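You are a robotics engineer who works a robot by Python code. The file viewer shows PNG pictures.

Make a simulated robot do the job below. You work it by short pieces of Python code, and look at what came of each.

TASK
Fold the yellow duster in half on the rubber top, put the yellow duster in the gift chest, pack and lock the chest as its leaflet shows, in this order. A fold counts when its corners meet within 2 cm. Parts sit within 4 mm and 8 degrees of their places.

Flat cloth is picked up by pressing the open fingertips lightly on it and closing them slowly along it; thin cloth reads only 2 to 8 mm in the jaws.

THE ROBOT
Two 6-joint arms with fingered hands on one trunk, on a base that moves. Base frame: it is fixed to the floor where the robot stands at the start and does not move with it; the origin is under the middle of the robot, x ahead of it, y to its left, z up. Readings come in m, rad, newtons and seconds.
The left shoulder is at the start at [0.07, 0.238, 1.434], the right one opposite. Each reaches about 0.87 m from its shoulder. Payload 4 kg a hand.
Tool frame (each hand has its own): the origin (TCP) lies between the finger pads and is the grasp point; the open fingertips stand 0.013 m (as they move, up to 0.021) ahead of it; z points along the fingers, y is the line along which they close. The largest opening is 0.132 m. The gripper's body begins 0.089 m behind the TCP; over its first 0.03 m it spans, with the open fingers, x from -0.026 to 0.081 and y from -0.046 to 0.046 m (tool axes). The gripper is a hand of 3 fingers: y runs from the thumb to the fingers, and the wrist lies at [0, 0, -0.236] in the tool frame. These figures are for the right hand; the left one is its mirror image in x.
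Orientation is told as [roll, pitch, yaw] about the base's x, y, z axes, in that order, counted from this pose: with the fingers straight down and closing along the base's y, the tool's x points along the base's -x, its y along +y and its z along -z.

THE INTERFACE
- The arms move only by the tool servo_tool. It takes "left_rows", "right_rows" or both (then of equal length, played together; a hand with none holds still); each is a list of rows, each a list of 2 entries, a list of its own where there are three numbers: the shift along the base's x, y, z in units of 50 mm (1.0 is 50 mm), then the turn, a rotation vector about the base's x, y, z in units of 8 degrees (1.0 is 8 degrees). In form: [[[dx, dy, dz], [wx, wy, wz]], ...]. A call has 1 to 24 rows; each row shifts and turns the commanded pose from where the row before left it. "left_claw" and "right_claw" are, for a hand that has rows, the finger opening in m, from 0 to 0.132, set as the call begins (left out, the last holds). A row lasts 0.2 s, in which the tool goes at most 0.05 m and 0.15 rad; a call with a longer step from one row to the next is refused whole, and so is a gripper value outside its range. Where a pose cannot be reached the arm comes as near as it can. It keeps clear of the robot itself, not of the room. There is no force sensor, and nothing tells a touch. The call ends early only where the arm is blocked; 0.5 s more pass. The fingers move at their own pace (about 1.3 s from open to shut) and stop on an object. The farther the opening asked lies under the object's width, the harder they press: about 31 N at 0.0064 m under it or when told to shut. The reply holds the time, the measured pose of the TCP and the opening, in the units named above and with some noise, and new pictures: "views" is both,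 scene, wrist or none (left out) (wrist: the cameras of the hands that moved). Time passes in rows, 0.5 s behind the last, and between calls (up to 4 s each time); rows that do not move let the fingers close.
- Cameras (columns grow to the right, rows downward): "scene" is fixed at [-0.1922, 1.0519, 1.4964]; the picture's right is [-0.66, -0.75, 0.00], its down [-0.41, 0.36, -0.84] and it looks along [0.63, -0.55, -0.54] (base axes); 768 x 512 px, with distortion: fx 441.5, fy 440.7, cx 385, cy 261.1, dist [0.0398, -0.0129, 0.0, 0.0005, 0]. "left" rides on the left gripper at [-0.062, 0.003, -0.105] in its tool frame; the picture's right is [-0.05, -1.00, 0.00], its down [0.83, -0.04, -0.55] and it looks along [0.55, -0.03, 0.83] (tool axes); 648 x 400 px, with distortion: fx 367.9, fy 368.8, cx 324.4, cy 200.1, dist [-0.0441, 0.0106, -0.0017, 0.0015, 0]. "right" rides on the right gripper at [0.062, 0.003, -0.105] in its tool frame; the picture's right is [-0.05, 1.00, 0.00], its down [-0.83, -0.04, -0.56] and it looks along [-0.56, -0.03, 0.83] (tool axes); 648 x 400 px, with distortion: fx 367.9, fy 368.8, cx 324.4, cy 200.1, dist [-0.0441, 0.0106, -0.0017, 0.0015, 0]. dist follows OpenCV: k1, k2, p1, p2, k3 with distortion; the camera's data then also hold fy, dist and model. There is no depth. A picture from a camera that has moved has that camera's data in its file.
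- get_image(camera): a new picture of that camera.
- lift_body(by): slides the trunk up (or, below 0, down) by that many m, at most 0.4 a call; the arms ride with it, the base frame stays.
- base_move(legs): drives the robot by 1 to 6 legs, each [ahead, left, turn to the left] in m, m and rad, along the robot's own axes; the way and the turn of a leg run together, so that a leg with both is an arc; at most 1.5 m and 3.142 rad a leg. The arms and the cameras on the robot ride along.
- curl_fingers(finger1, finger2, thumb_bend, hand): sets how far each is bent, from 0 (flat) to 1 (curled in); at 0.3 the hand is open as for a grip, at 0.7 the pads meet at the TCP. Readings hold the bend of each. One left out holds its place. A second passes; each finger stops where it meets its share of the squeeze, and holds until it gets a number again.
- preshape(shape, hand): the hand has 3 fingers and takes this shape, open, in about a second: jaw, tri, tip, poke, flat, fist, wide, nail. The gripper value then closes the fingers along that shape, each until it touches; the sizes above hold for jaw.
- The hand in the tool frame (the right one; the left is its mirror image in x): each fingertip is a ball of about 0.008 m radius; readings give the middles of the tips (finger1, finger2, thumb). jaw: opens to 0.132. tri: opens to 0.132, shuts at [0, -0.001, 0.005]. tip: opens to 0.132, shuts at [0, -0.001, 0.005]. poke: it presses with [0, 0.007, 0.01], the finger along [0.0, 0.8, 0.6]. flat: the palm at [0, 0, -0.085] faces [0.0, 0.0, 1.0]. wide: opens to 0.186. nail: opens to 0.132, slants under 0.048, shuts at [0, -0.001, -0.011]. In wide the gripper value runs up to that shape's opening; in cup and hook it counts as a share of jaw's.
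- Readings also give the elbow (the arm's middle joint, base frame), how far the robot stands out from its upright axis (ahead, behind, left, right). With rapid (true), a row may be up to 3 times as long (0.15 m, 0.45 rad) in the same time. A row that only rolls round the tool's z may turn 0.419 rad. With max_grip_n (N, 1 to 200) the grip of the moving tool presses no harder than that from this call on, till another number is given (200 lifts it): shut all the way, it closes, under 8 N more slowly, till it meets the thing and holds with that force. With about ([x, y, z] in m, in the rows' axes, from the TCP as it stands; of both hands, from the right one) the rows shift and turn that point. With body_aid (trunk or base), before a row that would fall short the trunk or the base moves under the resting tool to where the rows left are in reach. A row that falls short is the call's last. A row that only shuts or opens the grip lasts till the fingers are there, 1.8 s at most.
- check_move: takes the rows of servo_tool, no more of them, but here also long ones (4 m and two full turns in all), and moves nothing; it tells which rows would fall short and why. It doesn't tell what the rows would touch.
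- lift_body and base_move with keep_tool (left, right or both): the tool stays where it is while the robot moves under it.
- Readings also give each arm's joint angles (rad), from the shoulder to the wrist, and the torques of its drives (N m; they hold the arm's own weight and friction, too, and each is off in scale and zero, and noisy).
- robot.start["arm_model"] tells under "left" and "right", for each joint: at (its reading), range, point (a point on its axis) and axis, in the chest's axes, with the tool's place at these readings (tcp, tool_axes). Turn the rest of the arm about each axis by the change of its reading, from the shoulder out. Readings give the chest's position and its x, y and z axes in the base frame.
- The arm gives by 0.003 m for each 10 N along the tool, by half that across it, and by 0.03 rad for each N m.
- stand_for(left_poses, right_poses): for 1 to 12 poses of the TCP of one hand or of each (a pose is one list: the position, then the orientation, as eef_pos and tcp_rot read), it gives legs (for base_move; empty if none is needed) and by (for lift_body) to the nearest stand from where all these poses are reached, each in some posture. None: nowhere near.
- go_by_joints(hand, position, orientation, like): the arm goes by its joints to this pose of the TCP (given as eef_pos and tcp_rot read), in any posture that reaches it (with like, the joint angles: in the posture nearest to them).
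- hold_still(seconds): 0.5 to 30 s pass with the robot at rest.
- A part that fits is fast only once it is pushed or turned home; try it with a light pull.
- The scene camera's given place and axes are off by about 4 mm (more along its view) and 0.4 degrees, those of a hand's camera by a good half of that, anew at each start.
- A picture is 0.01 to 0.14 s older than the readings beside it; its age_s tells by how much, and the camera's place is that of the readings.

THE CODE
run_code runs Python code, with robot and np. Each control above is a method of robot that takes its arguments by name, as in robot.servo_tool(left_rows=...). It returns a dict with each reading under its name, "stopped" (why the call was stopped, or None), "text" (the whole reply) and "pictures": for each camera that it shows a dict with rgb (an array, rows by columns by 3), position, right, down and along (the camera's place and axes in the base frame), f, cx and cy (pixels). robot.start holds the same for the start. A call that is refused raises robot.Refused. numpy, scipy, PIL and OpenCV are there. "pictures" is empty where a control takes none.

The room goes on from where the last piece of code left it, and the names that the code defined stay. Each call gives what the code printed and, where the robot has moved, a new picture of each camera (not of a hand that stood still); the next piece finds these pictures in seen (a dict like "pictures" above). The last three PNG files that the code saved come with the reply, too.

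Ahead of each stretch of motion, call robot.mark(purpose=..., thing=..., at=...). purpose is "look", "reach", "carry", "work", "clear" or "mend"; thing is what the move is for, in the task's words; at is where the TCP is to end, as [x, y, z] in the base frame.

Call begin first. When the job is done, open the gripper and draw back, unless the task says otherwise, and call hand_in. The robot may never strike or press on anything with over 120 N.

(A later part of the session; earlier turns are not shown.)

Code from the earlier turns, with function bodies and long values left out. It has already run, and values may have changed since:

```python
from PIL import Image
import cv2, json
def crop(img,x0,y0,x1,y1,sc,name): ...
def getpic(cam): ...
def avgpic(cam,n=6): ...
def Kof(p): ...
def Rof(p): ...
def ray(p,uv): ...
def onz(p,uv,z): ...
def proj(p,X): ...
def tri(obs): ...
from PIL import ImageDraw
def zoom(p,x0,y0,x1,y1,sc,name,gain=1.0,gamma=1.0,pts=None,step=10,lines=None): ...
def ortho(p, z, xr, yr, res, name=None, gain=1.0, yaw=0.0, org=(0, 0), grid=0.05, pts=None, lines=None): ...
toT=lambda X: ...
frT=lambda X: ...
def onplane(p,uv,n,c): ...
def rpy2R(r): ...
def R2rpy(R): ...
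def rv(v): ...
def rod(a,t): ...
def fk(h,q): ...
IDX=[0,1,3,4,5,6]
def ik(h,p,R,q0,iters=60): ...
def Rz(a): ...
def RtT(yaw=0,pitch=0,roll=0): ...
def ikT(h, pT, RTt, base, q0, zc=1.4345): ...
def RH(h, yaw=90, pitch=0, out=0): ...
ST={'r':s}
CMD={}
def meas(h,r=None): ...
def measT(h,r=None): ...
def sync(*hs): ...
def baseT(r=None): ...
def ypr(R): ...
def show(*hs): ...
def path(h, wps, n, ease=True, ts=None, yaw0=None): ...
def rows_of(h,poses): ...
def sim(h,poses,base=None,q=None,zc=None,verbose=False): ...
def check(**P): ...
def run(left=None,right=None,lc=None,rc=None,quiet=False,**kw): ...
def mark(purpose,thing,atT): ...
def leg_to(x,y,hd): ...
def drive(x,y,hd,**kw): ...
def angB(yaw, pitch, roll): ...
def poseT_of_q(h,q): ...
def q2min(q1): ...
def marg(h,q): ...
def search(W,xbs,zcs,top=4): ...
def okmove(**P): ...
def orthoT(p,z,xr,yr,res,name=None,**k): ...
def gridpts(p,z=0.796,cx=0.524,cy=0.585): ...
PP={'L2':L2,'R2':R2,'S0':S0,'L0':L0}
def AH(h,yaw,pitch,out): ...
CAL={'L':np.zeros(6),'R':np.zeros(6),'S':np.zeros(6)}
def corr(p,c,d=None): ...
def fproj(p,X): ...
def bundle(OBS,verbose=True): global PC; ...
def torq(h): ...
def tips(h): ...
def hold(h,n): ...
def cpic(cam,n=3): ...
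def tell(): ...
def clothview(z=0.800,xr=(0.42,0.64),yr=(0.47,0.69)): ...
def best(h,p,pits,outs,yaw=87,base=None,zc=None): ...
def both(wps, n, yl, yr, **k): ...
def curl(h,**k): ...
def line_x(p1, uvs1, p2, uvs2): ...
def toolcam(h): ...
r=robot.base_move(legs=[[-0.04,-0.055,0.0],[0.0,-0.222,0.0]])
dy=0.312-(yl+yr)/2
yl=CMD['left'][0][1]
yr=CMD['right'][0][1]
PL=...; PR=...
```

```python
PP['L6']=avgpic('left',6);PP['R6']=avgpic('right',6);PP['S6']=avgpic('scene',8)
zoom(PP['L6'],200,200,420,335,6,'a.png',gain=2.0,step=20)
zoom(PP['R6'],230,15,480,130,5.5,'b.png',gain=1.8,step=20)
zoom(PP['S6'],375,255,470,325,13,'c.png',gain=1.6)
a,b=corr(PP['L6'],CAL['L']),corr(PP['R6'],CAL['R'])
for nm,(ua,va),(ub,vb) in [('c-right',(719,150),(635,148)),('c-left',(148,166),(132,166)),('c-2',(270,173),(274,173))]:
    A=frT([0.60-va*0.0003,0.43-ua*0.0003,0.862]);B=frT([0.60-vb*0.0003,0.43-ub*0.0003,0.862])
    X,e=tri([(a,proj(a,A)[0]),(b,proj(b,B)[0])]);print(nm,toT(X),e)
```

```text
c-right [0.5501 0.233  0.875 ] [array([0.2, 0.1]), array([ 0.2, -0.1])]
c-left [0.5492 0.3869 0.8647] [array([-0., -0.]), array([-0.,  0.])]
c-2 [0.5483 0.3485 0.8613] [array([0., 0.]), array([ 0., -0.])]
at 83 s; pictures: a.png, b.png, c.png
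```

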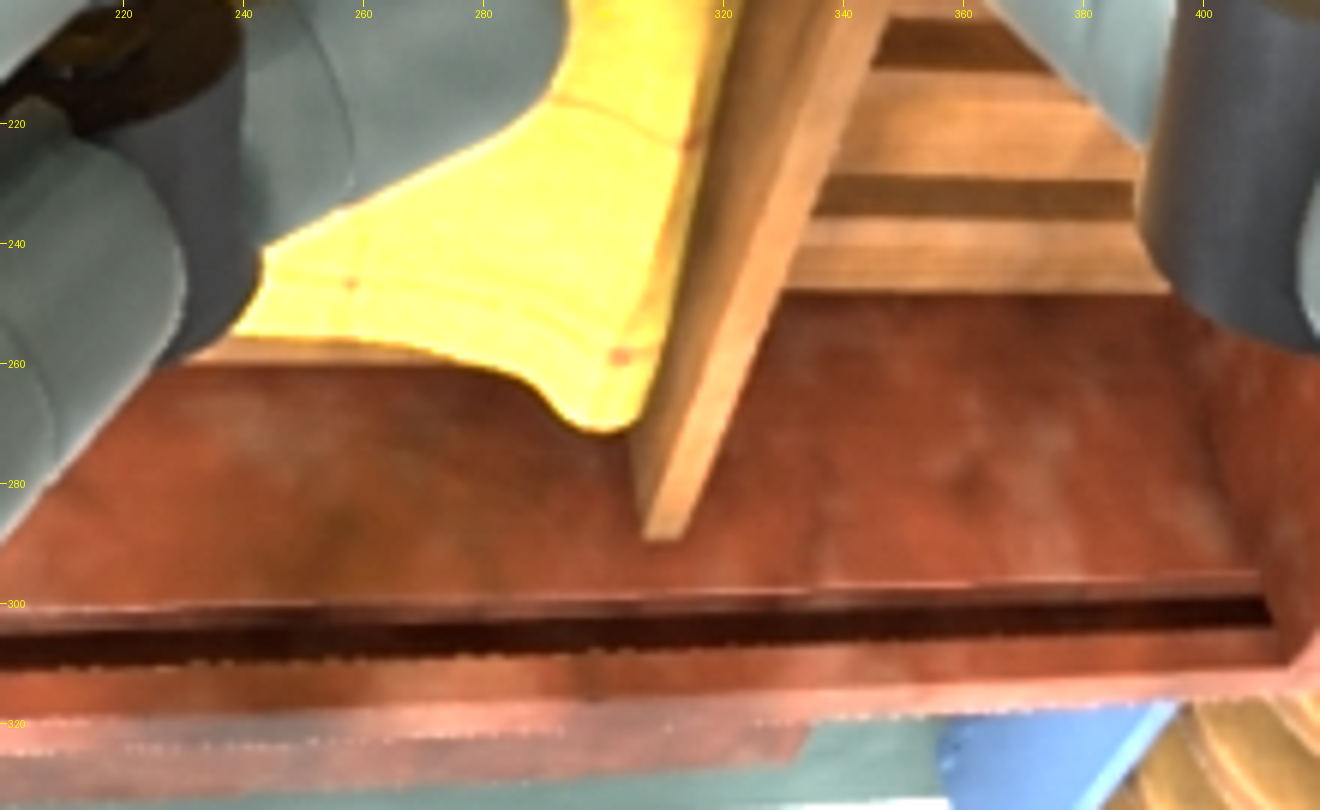

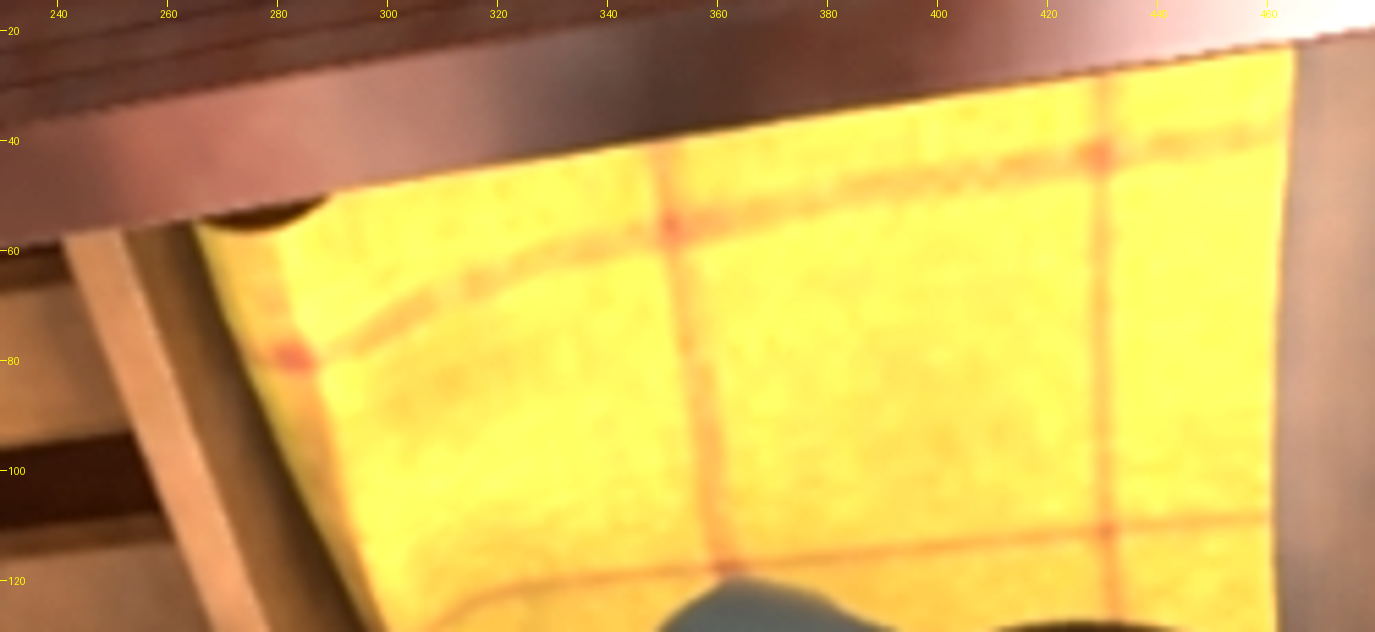

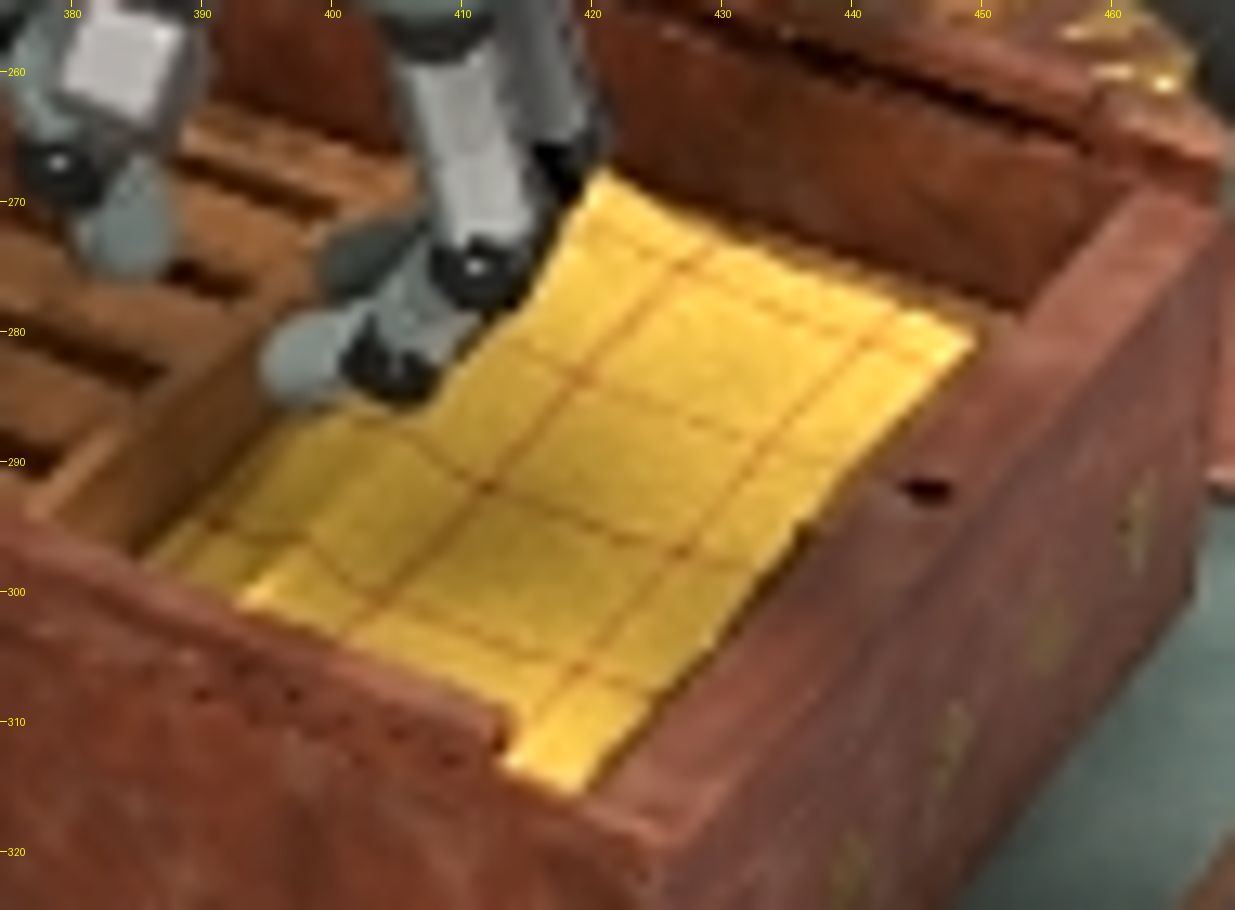

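```python
PL=path('left',[((0.46,0.50,0.965),AH('left',60,-18,10)),((0.29,0.65,0.92),AH('left',25,-28,5))],12)
PR=path('right',[((0.507,0.240,0.92),AH('right',85,-10,9)),((0.504,0.243,0.889),AH('right',87,-10,6)),((0.504,0.243,0.8765),AH('right',87,-10,5))],12,ts=[0.4,0.78,1])
sim('left',PL);sim('right',PR)
if okmove(left=PL,right=PR):
    mark('work','yellow duster',(0.514,0.243,0.8765))
    run(left=PL,right=PR);tell()
```

```text
left model: margin (0.108, 4) err 0.0000 q end [-0.22  0.97  2.25  0.78 -1.29 -1.46]
right model: margin (0.035, 11) err 0.0000 q end [ 0.8  -0.28  0.94 -0.14 -1.57 -2.92]
t 85.7 stopped None base [-0.1591  0.3116 -0.0718] zc 1.2696
left T [0.2912 0.65   0.9204] err [1.2 0.  0.4] ypr [155.2 -28.   -4.9] gap 0.0211 q [-0.216  0.979  2.258  0.78  -1.288 -1.45 ]
right T [0.503  0.2452 0.8768] err [-1.   2.2  0.3] ypr [ 87.2 -10.1   5.1] gap 0.0216 q [ 0.803 -0.283  0.948 -0.138 -1.578 -2.929]
left [ 5.7   9.67  2.93 -0.06  0.5  -0.01] [0.64, 0.64, 0.63] [[-0.0116, 0.0183, 0.0049], [0.012, 0.0176, 0.0051], [0.0001, -0.0201, 0.0039]] 
 [[0.277  0.6379 0.9084]
 [0.2959 0.6286 0.9191]
 [0.3013 0.6678 0.9196]]
right [14.91 -4.5   5.57 -0.31  0.39 -0.12] [0.64, 0.64, 0.63] [[0.012, 0.0179, 0.0055], [-0.0126, 0.018, 0.0044], [0.0004, -0.0191, 0.0041]] 
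 [[0.4859 0.2346 0.8672]
 [0.4864 0.259  0.8706]
 [0.5225 0.2442 0.876 ]]
at 86 s; pictures: scene, right, left
```

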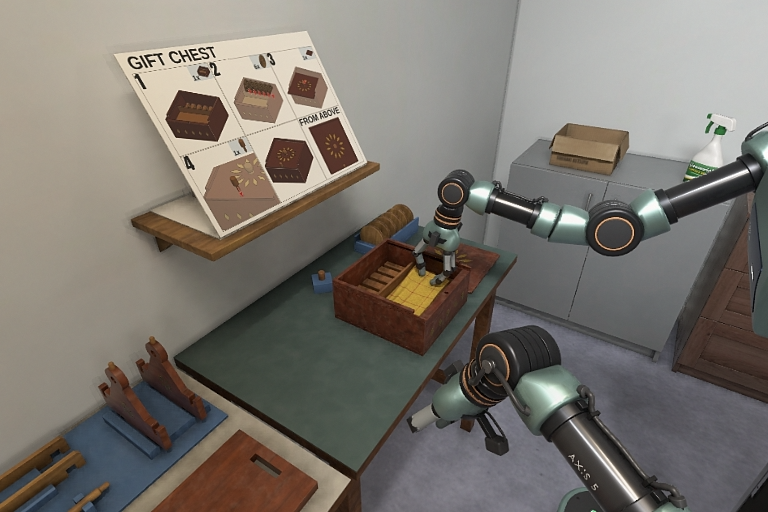

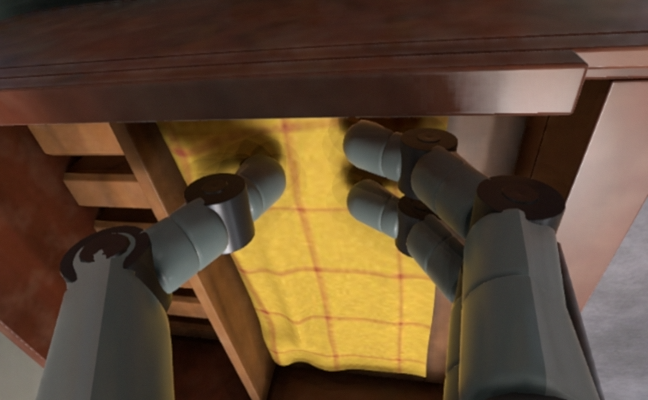

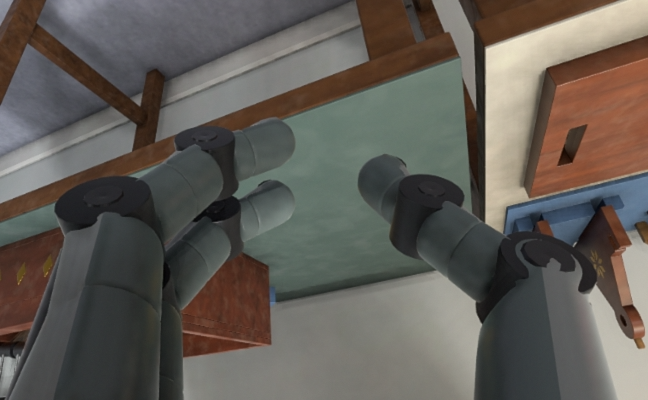

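```python
PR=path('right',[((0.506,0.244,0.8752),AH('right',87,-10,4.7)),((0.515,0.244,0.8748),AH('right',87,-10,4.5))],4)
if okmove(right=PR):
    run(right=PR);print(torq('right'))
    mark('clear','yellow duster',(0.52,0.235,0.96))
    PR=path('right',[((0.515,0.244,0.90),AH('right',85,-11,6)),((0.525,0.235,0.965),AH('right',60,-14,6))],7)
    sim('right',PR)
    if okmove(right=PR): run(right=PR)
    b=cpic('right',4);orthoT(b,0.862,(0.40,0.60),(0.19,0.43),0.0003,'a.png',grid=0.02,gain=1.2)
    zoom(avgpic('scene',6),375,255,470,325,13,'c.png',gain=1.4)
```

```text
t 86.9 stopped None base [-0.1591  0.3116  0.0428] zc 1.2695
right T [0.5154 0.2466 0.8779] err [0.4 2.6 3.1] ypr [ 87.1 -10.1   4.5] gap 0.021 q [ 0.86  -0.278  0.845 -0.136 -1.532 -2.909]
[14.29 -3.45  5.09 -0.15  0.63 -0.25]
right model: margin (0.055, 2) err 0.0000 q end [ 0.89 -0.27  1.06 -0.12 -1.71 -2.47]
t 89.4 stopped None base [-0.1591  0.3116  0.0428] zc 1.2697
right T [0.5251 0.2359 0.9645] err [ 0.1  0.9 -0.5] ypr [ 60.  -13.8   5.9] gap 0.021 q [ 0.89  -0.272  1.066 -0.112 -1.712 -2.468]
at 89 s; pictures: scene, right, a.png, c.png
```

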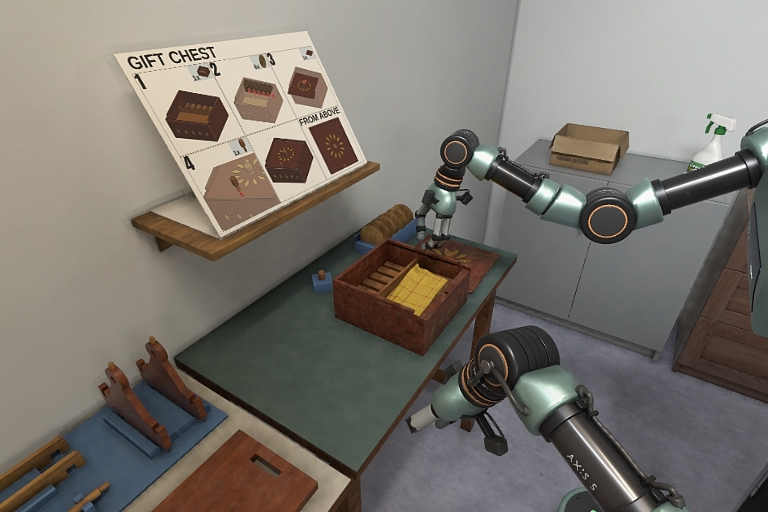

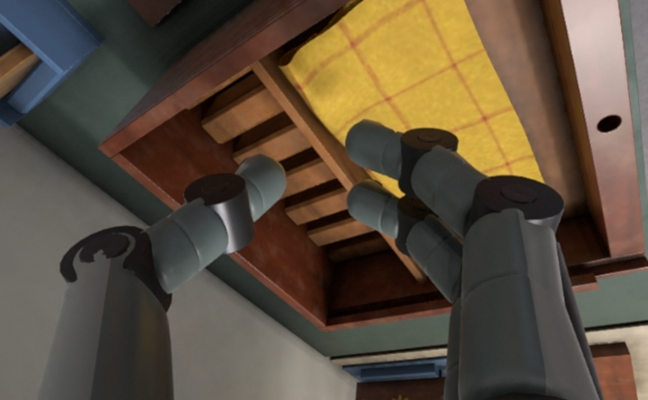

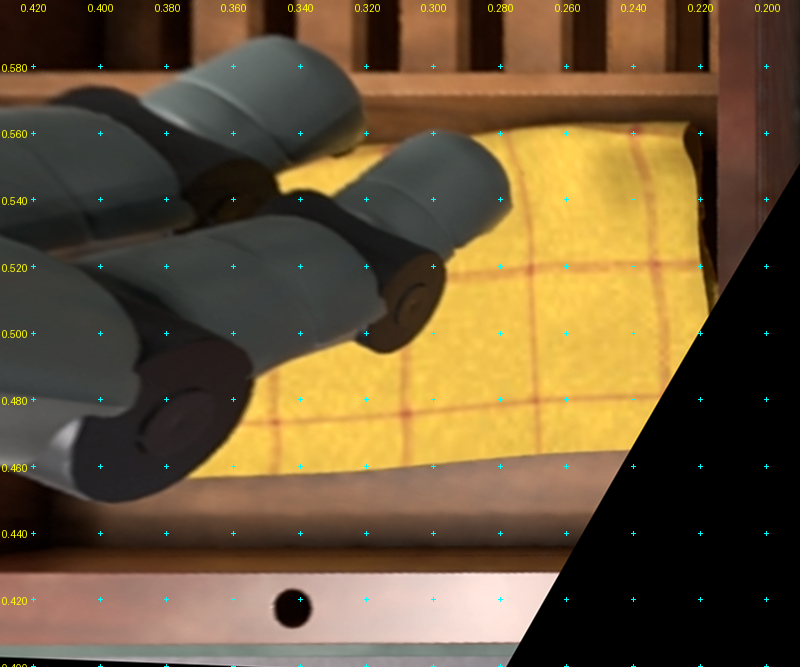

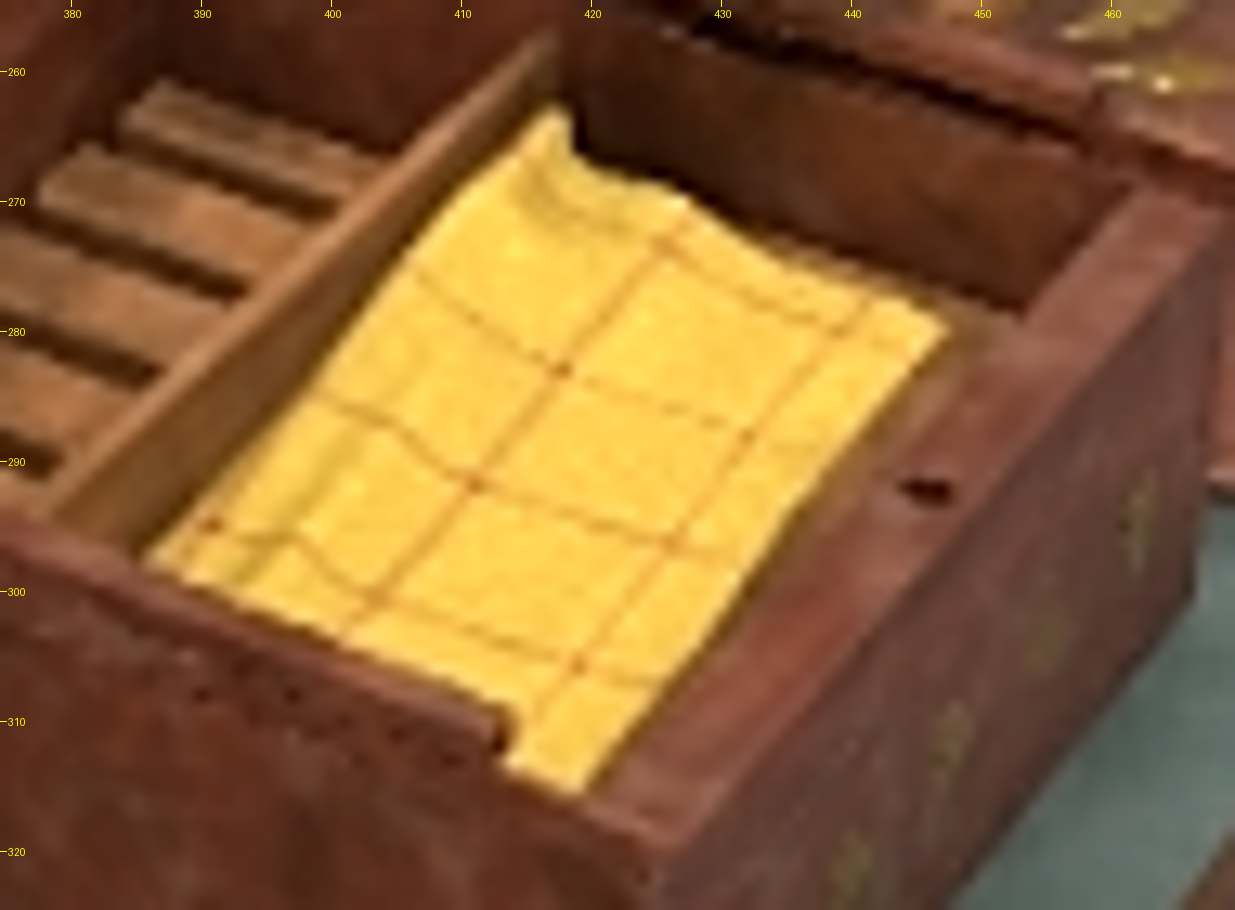

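```python
PP['R7']=avgpic('right',6)
def pane(p,o,u,v,ur,vr,res,name=None,gain=1.0,grid=0.01,pts=None):
    # plane o + a*u + b*v (table frame); image right = +a, image up = +b
    A,B=np.meshgrid(np.arange(ur[0],ur[1],res),np.arange(vr[1],vr[0],-res))
    P=frT(np.array(o)+A[...,None]*np.array(u)+B[...,None]*np.array(v)).reshape(-1,3)
    uv=fproj(p,P);C=(P-p['position'])@Rof(p).T;uv[(C[:,2]<=0)|((C[:,0]**2+C[:,1]**2)>2.5*C[:,2]**2)]=-10
    img=cv2.remap(p['rgb'],uv[:,0].reshape(A.shape).astype(np.float32),uv[:,1].reshape(A.shape).astype(np.float32),cv2.INTER_CUBIC)
    im=Image.fromarray((np.clip(img/255.*gain,0,1)**0.85*255).astype(np.uint8));d=ImageDraw.Draw(im)
    if grid:
        for a in np.arange(np.ceil(ur[0]/grid)*grid,ur[1],grid): X=(a-ur[0])/res;d.line([X,0,X,6],fill=(0,255,255));d.text((X-12,7),'%.3f'%abs(a),fill=(255,255,0))
        for b in np.arange(np.ceil(vr[0]/grid)*grid,vr[1],grid): Y=(vr[1]-b)/res;d.line([0,Y,6,Y],fill=(0,255,255));d.text((8,Y-5),'%.3f'%b,fill=(255,255,0))
    if pts is not None:
        for a,b in pts: X=(a-ur[0])/res;Y=(vr[1]-b)/res;d.ellipse([X-2,Y-2,X+2,Y+2],outline=(0,255,255))
    if name: im.save(name)
    return np.array(im)
def cp(n): return PC[n] if n in PC else corr(PP[n],CAL[n[0]])
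Image.fromarray(np.vstack([pane(cp(n),(0,0.2055,0),(1,0,0),(0,0,1),(0.41,0.67),(0.825,0.92),0.00018,gain=2.2) for n in ('L6','L5')])).save('a.png')
Image.fromarray(np.vstack([pane(cp(n),(0,0.418,0),(1,0,0),(0,0,1),(0.41,0.67),(0.825,0.92),0.00018,gain=3) for n in ('R7','R5')])).save('b.png')
Image.fromarray(np.vstack([pane(cp(n),(0.652,0,0),(0,-1,0),(0,0,1),(-0.435,-0.19),(0.80,0.92),0.00025,gain=2.2) for n in ('R2','R7','L6')])).save('c.png')
```

```text
at 89 s; pictures: a.png, b.png, c.png
```

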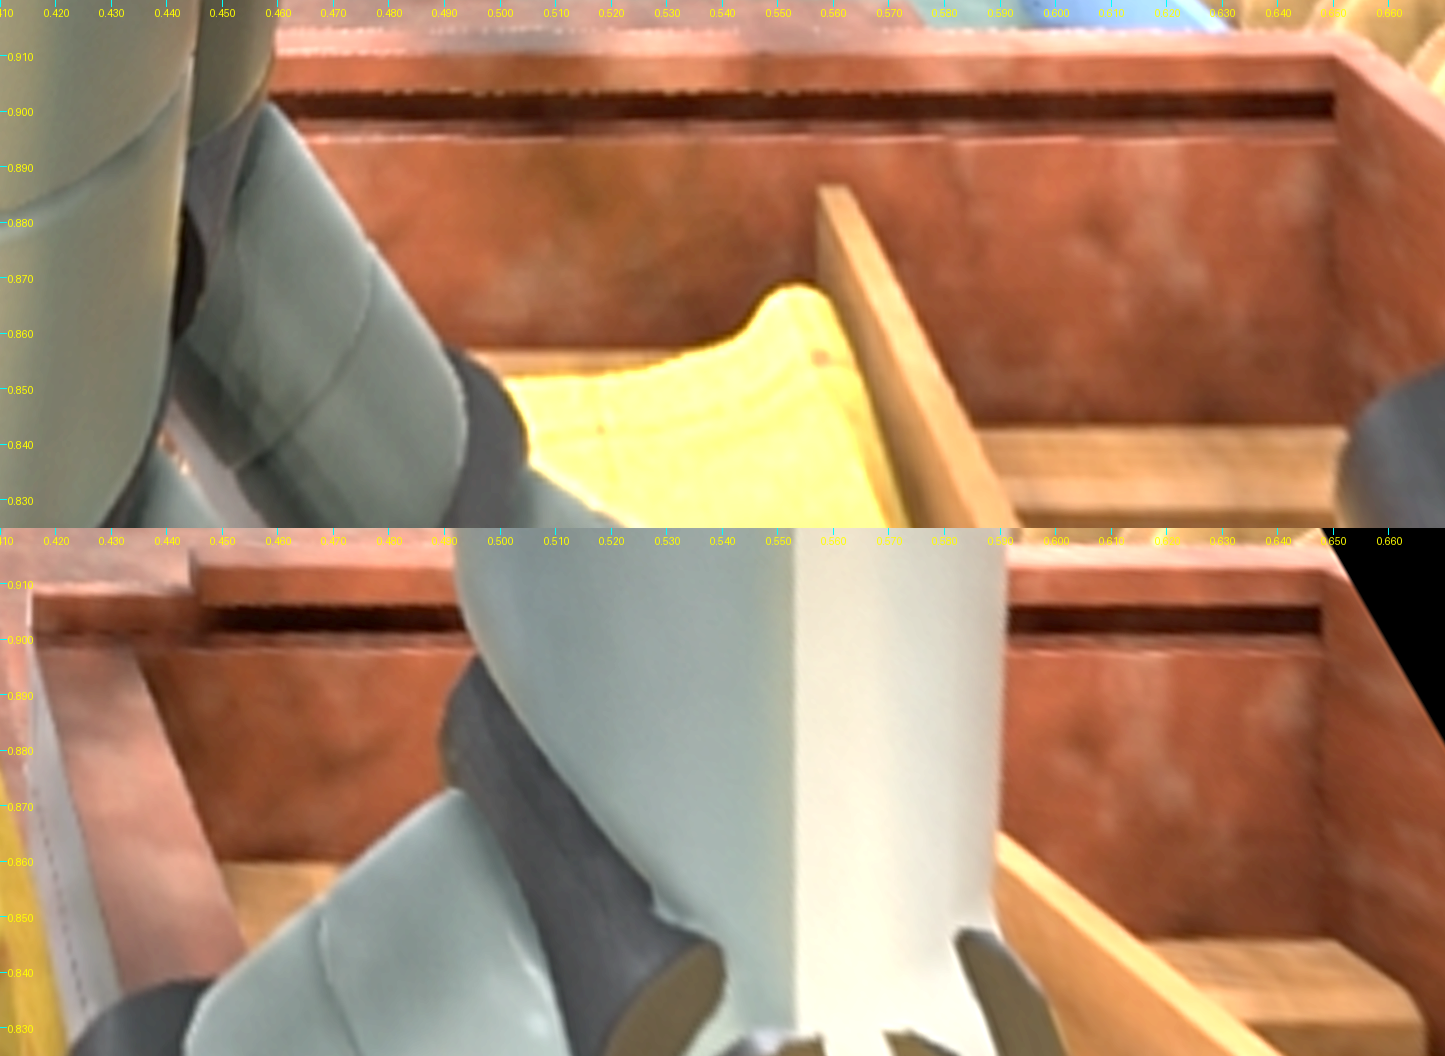

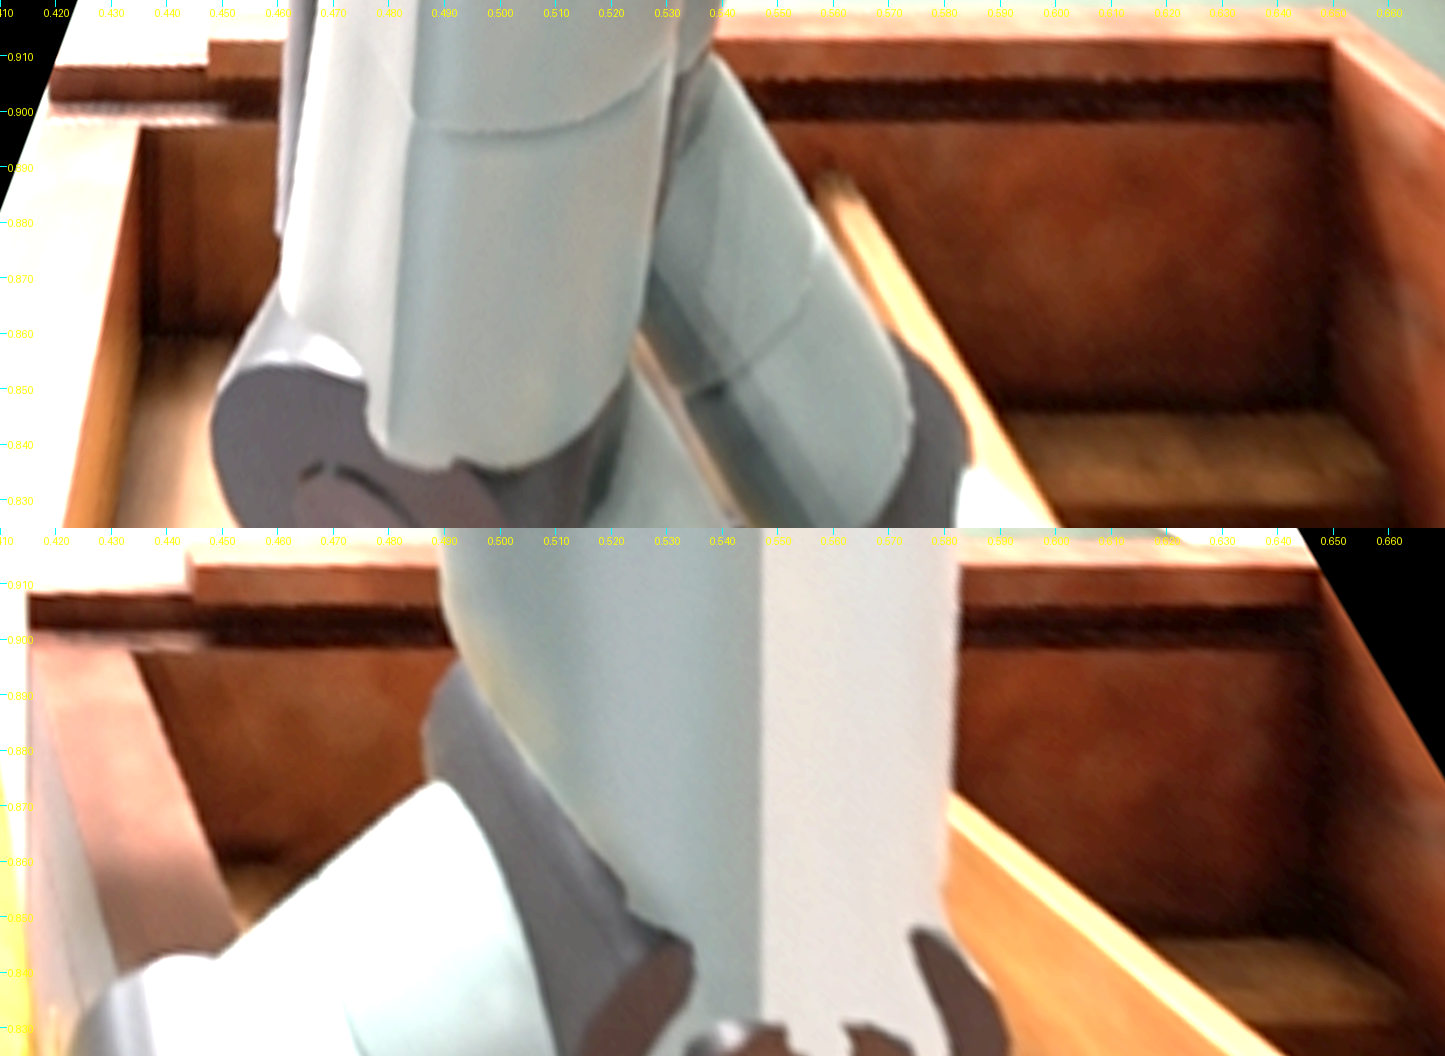

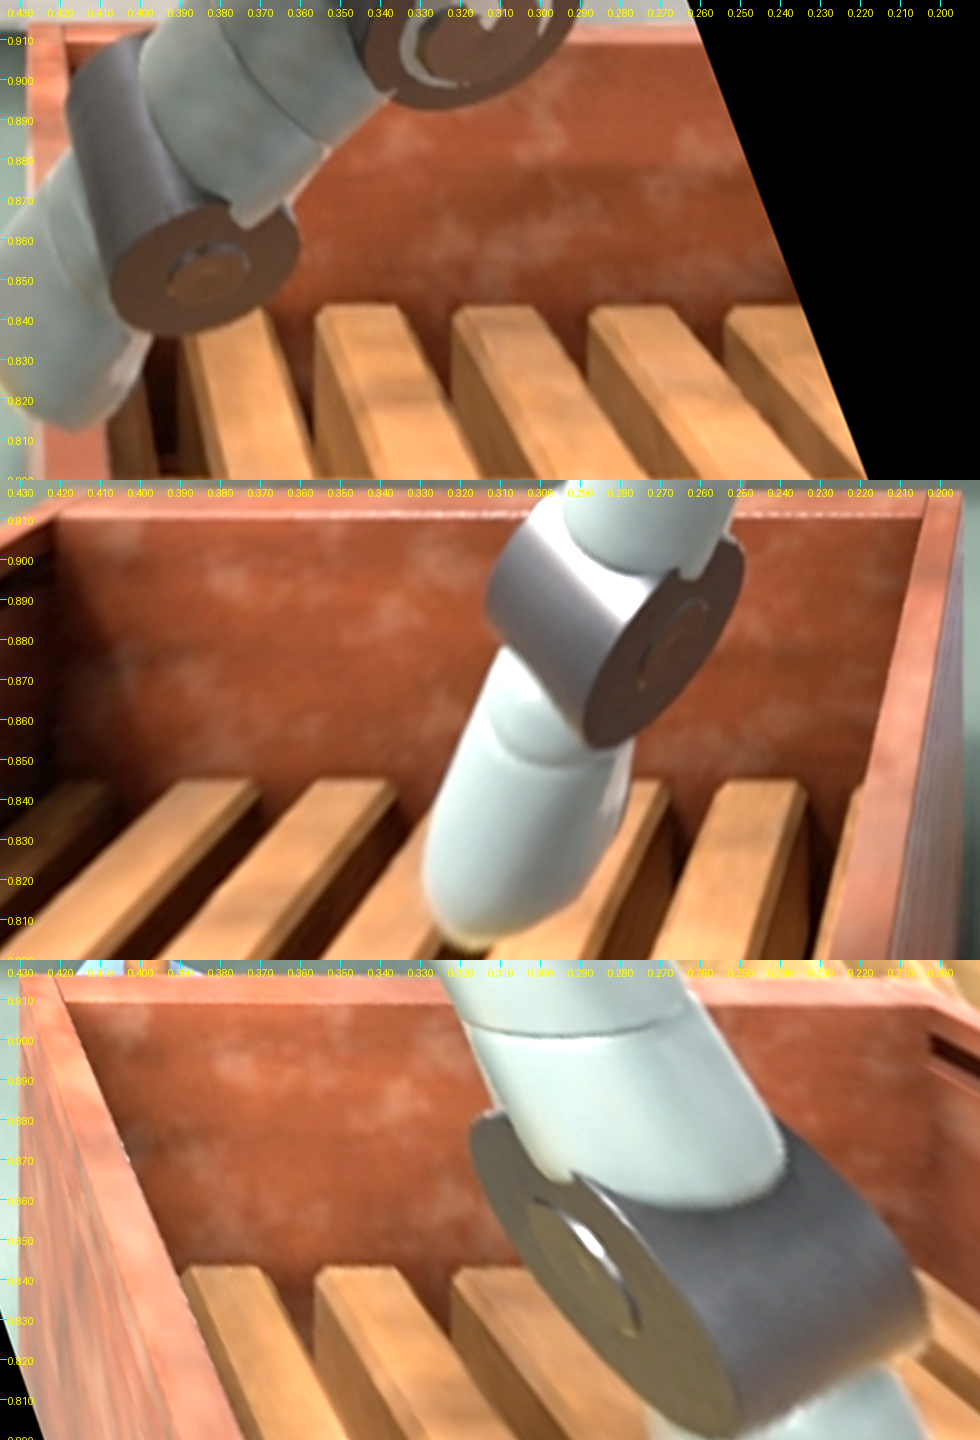

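```python
for n,a,b in [('rack front top R',(361.5,20.5),(526,47.5)),('rack back top R',(390,96),(503.5,113.5))]:
    X,e=tri([(cp('L1'),a),(cp('R1'),b)]);print(n,toT(X),e)
def discpts(c,R=0.0425,t=0.0095,n=40,Rm=np.eye(3)):
    th=np.linspace(0,2*np.pi,n+1);return [np.array(c)+np.stack([R*np.cos(th),np.full_like(th,sg*t/2),R*np.sin(th)],1)@Rm.T for sg in (1,-1)]
DC=[np.array([0.762,0.131-0.034*i,0.849]) for i in range(6)]
def over(p,Ls): return [proj(p,frT(L)) for L in Ls]
allL=[L for c in DC for L in discpts(c)]
zoom(cp('L1'),340,0,648,130,5,'a.png',gain=1.6,step=20,lines=over(cp('L1'),allL))
zoom(cp('R1'),440,0,648,135,6,'b.png',gain=1.6,step=20,lines=over(cp('R1'),allL))
zoom(cp('S0'),345,195,425,260,14,'c.png',gain=1.6,lines=over(cp('S0'),allL))
W=[(0.757,-0.04,0.885,-10),(0.757,0.135,0.885,-10),(0.755,-0.04,0.95,-12),(0.75,0.135,0.99,-14),(0.60,0.16,1.0,-16),(0.60,0.226,0.99,-14),(0.60,0.396,0.99,-14),(0.601,0.226,0.89,-8),(0.601,0.396,0.89,-8)]
res=[];q0=np.array([0.7,0.1,0,1.2,0,-1.6,-1.57])
for hd in (10,20,30,40):
 for xb in (0.0,0.04,0.08,0.12):
  for yb in (0.25,0.3,0.35,0.4,0.45):
   for zc in (1.3,1.38,1.46):
    ms=[]
    for x,y,z,pi in W:
        q,e,mg,pts=ikT('right',(x,y,z),RtT(0,pi,0),(xb,yb,hd),q0,zc);ms.append(marg('right',q)-10*e)
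        if ms[-1]<-0.05: break
    res.append((round(min(ms),3),hd,xb,yb,zc,np.round(ms,2)))
for r in sorted(res,key=lambda r:-r[0])[:10]: print(*r)
```

```text
rack front top R [ 0.7041 -0.0609  0.8489] [array([-0. , -0.2]), array([-0.1,  0.2])]
rack back top R [ 0.8006 -0.0615  0.8517] [array([0. , 0.2]), array([ 0. , -0.2])]
0.221 40 0.08 0.3 1.46 [0.5  0.75 0.46 0.83 0.22 0.37 0.23 0.63 0.35]
0.214 40 0.04 0.3 1.46 [0.21 0.53 0.58 0.76 0.41 0.49 0.3  0.64 0.48]
0.172 40 0.04 0.25 1.46 [0.37 0.53 0.69 0.63 0.44 0.37 0.17 0.57 0.29]
0.131 40 0.0 0.25 1.38 [0.44 0.59 0.69 0.48 0.41 0.22 0.13 0.38 0.35]
0.099 30 0.04 0.35 1.38 [0.35 0.62 0.62 0.47 0.28 0.27 0.1  0.4  0.25]
0.098 40 0.04 0.25 1.38 [0.69 0.62 0.23 0.51 0.25 0.18 0.1  0.36 0.28]
0.086 30 0.0 0.3 1.38 [0.15 0.4  0.48 0.41 0.34 0.15 0.09 0.35 0.21]
0.058 20 0.08 0.45 1.38 [0.06 0.62 0.43 0.46 0.07 0.37 0.06 0.43 0.2 ]
-0.016 30 0.08 0.35 1.46 [ 0.26  0.6   0.61  0.64  0.39  0.43 -0.02  0.59  0.15]
-0.017 40 0.12 0.3 1.46 [ 0.64  0.86  0.01  0.68  0.11  0.27 -0.02  0.62  0.19]
at 89 s; pictures: a.png, b.png, c.png
```

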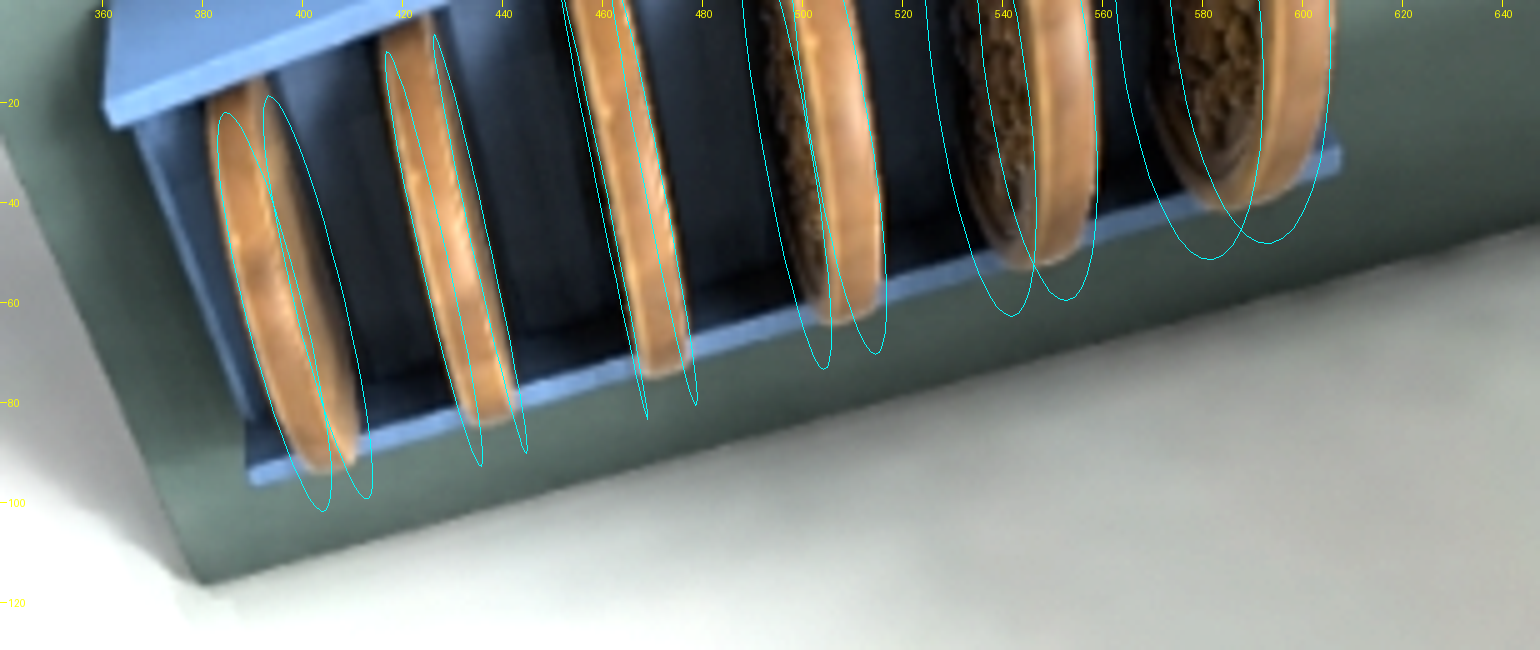

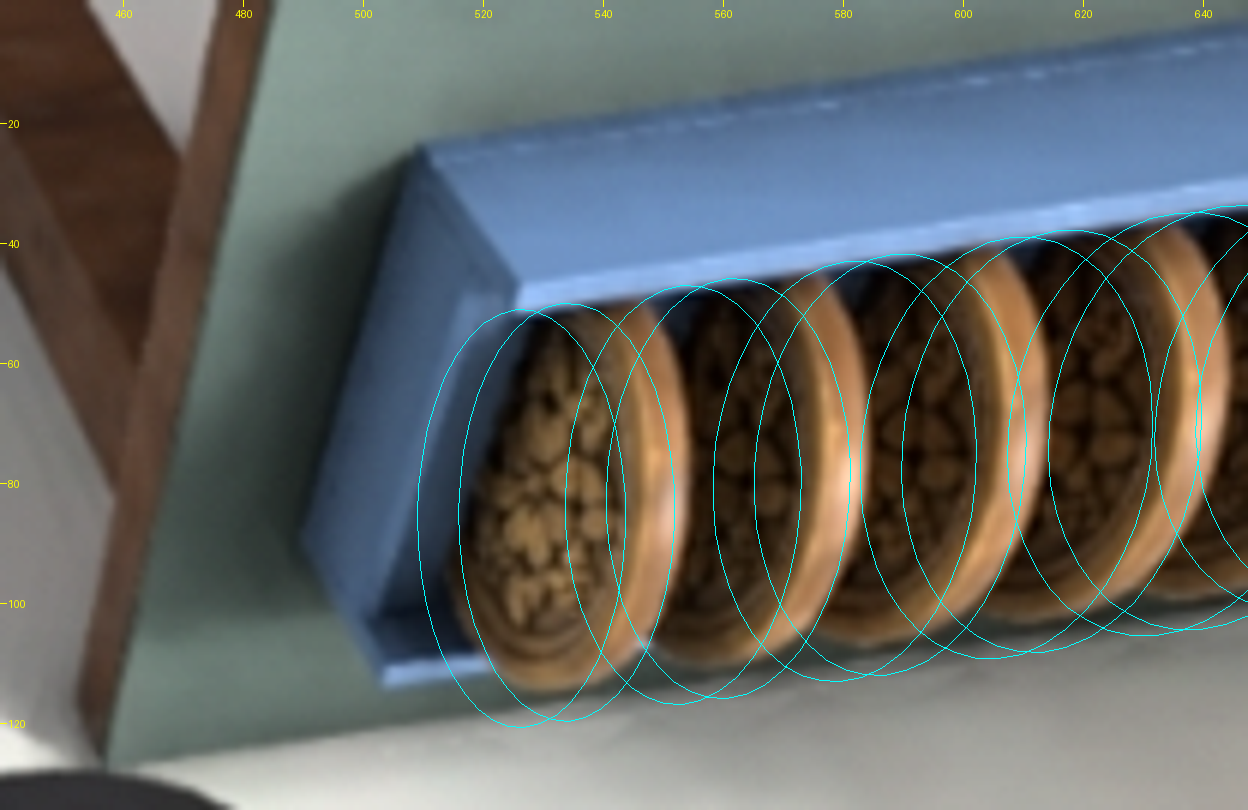

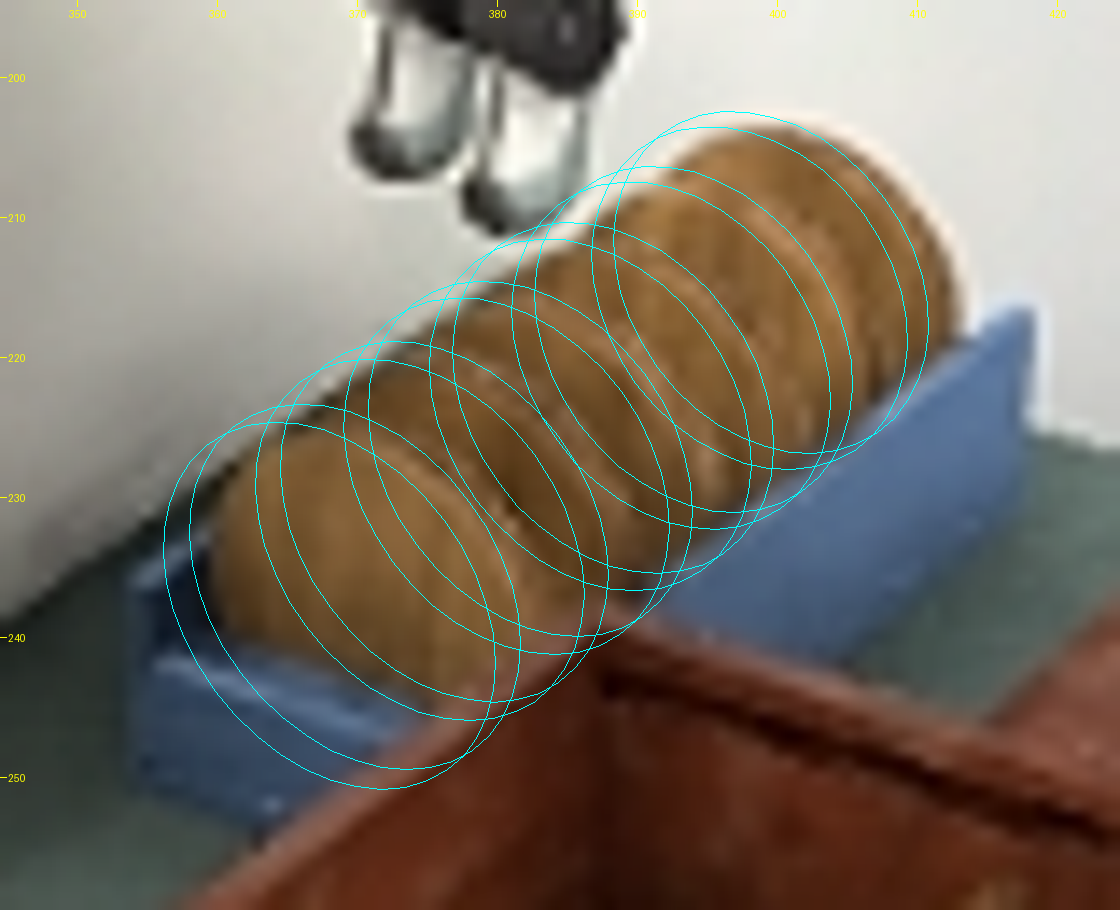

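```python
W=[(0.747,-0.04,0.885,-10),(0.747,0.135,0.885,-10),(0.745,-0.04,0.95,-12),(0.74,0.135,0.99,-14),(0.60,0.16,1.0,-16),(0.60,0.226,0.99,-12),(0.60,0.396,0.99,-12),(0.601,0.226,0.89,-8),(0.601,0.396,0.89,-8),(0.601,0.396,0.92,-5)]
for B,zc in (((0.06,0.32,35),1.45),((0.05,0.31,36),1.44),((0.06,0.30,40),1.46),((0.04,0.31,35),1.43)):
    ms=[]
    for x,y,z,pi in W:
        q,e,mg,pts=ikT('right',(x,y,z),RtT(0,pi,0),B,q0,zc);ms.append(marg('right',q)-10*e)
    print(B,zc,np.round(ms,2))
P1=(0.52,0.06,0.96);A1=(0,-10,0)
PR=path('right',[(P1,A1)],10);q=sim('right',PR)
b0=np.array(baseT());B=np.array([0.05,0.31,36])
for zc in (1.3,1.35,1.4,1.44):
    q,e,mg,pts=ikT('right',P1,RtT(*A1),b0,q,zc);print(zc,np.round(q[IDX],2),round(e,3),round(marg('right',q),2))
for u in np.linspace(0.2,1,5):
    q,e,mg,pts=ikT('right',P1,RtT(*A1),b0+u*(B-b0),q,1.44);print(u,np.round(q[IDX],2),round(e,3),round(marg('right',q),2),pts[3])
```

```text
(0.06, 0.32, 35) 1.45 [0.4  0.67 0.7  0.68 0.38 0.41 0.2  0.58 0.29 0.33]
(0.05, 0.31, 36) 1.44 [0.42 0.67 0.71 0.66 0.38 0.39 0.22 0.55 0.32 0.34]
(0.06, 0.3, 40) 1.46 [0.44 0.7  0.57 0.81 0.28 0.45 0.26 0.64 0.42 0.39]
(0.04, 0.31, 35) 1.43 [0.39 0.64 0.68 0.6  0.4  0.34 0.2  0.52 0.31 0.32]
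right model: margin (0.133, 0) err 0.0000 q end [ 0.89  0.03  1.1   0.02 -1.82 -1.59]
1.3 [ 0.85  0.03  1.06  0.02 -1.75 -1.59] 0.0 0.26
1.35 [ 0.81  0.03  0.98  0.02 -1.62 -1.59] 0.0 0.39
1.4 [ 0.8   0.03  0.84  0.02 -1.47 -1.59] 0.0 0.34
1.44 [ 0.82  0.03  0.67  0.02 -1.33 -1.59] 0.0 0.17
0.2 [ 0.49  0.19  1.22  0.16 -1.54 -1.51] 0.0 0.47 [0.1627 0.0467 1.1771]
0.4 [ 0.21  0.42  1.55  0.37 -1.59 -1.33] 0.0 0.42 [ 0.1704 -0.0041  1.1599]
0.6000000000000001 [-0.13  0.74  1.8   0.64 -1.47 -1.03] 0.0 0.54 [ 0.1966 -0.0836  1.2008]
0.8 [-0.7   1.34  2.    0.87 -0.95 -0.48] 0.0 0.46 [ 0.3135 -0.1478  1.3654]
1.0 [-0.93  1.34  2.15  0.92 -0.86 -0.36] 0.128 0.22 [ 0.3967 -0.1161  1.3728]
at 89 s; pictures: none, as the robot has not moved
```

```python
for P1,A1,B,Z in (((0.545,0.13,0.965),(0,-10,0),(0.04,0.33,32),1.41),((0.545,0.11,0.965),(0,-8,0),(0.035,0.32,33),1.41)):
    B=np.array(B);ms=[]
    for x,y,z,pi in W:
        q,e,mg,pts=ikT('right',(x,y,z),RtT(0,pi,0),B,q0,Z);ms.append(marg('right',q)-10*e)
    print(B,Z,np.round(ms,2))
    PR=path('right',[(P1,A1)],9);q=sim('right',PR)
    for zc in (1.35,Z):
        q,e,mg,pts=ikT('right',P1,RtT(*A1),b0,q,zc);print(zc,np.round(q[IDX],2),round(e,3),round(marg('right',q),2))
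    for u in np.linspace(0.2,1,5):
        q,e,mg,pts=ikT('right',P1,RtT(*A1),b0+u*(B-b0),q,Z);print(round(u,1),np.round(q[IDX],2),round(e,3),round(marg('right',q),2),pts[3])
```

```text
[ 0.04  0.33 32.  ] 1.41 [0.39 0.66 0.67 0.54 0.38 0.29 0.15 0.46 0.26 0.27]
right model: margin (0.129, 0) err 0.0000 q end [ 1.   -0.1   0.89 -0.07 -1.72 -1.51]
1.35 [ 0.95 -0.09  0.74 -0.07 -1.52 -1.5 ] 0.0 0.24
1.41 [ 0.99 -0.09  0.47 -0.06 -1.29 -1.49] 0.0 -0.03
0.2 [ 0.63  0.04  1.12  0.01 -1.58 -1.48] 0.0 0.43 [0.1897 0.1007 1.1695]
0.4 [ 0.39  0.21  1.48  0.16 -1.7  -1.37] 0.0 0.31 [0.1993 0.0731 1.1318]
0.6 [ 0.14  0.44  1.75  0.39 -1.72 -1.17] 0.0 0.29 [0.2162 0.0174 1.1275]
0.8 [-0.17  0.79  1.98  0.66 -1.56 -0.84] 0.0 0.45 [ 0.2549 -0.0653  1.1822]
1.0 [-0.7   1.44  2.15  0.89 -1.02 -0.27] 0.018 0.36 [ 0.3889 -0.1051  1.3582]
[ 0.035  0.32  33.   ] 1.41 [0.39 0.65 0.67 0.54 0.39 0.28 0.16 0.46 0.27 0.27]
right model: margin (0.136, 0) err 0.0000 q end [ 1.04 -0.06  0.83 -0.04 -1.73 -1.53]
1.35 [ 0.99 -0.06  0.66 -0.04 -1.52 -1.52] 0.0 0.16
1.41 [ 1.1  -0.05  0.27 -0.03 -1.23 -1.51] 0.0 -0.23
0.2 [ 0.66  0.08  1.08  0.05 -1.6  -1.49] 0.0 0.41 [0.1969 0.0873 1.1759]
0.4 [ 0.41  0.26  1.44  0.22 -1.72 -1.38] 0.0 0.29 [0.2059 0.0563 1.1378]
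0.6 [ 0.15  0.5   1.72  0.46 -1.72 -1.16] 0.0 0.28 [ 0.2226 -0.003   1.137 ]
0.8 [-0.2   0.88  1.94  0.76 -1.52 -0.83] 0.0 0.49 [ 0.2643 -0.0874  1.2033]
1.0 [-0.72  1.48  2.12  1.   -0.97 -0.32] 0.041 0.4 [ 0.3983 -0.1062  1.3678]
at 89 s; pictures: none, as the robot has not moved
```

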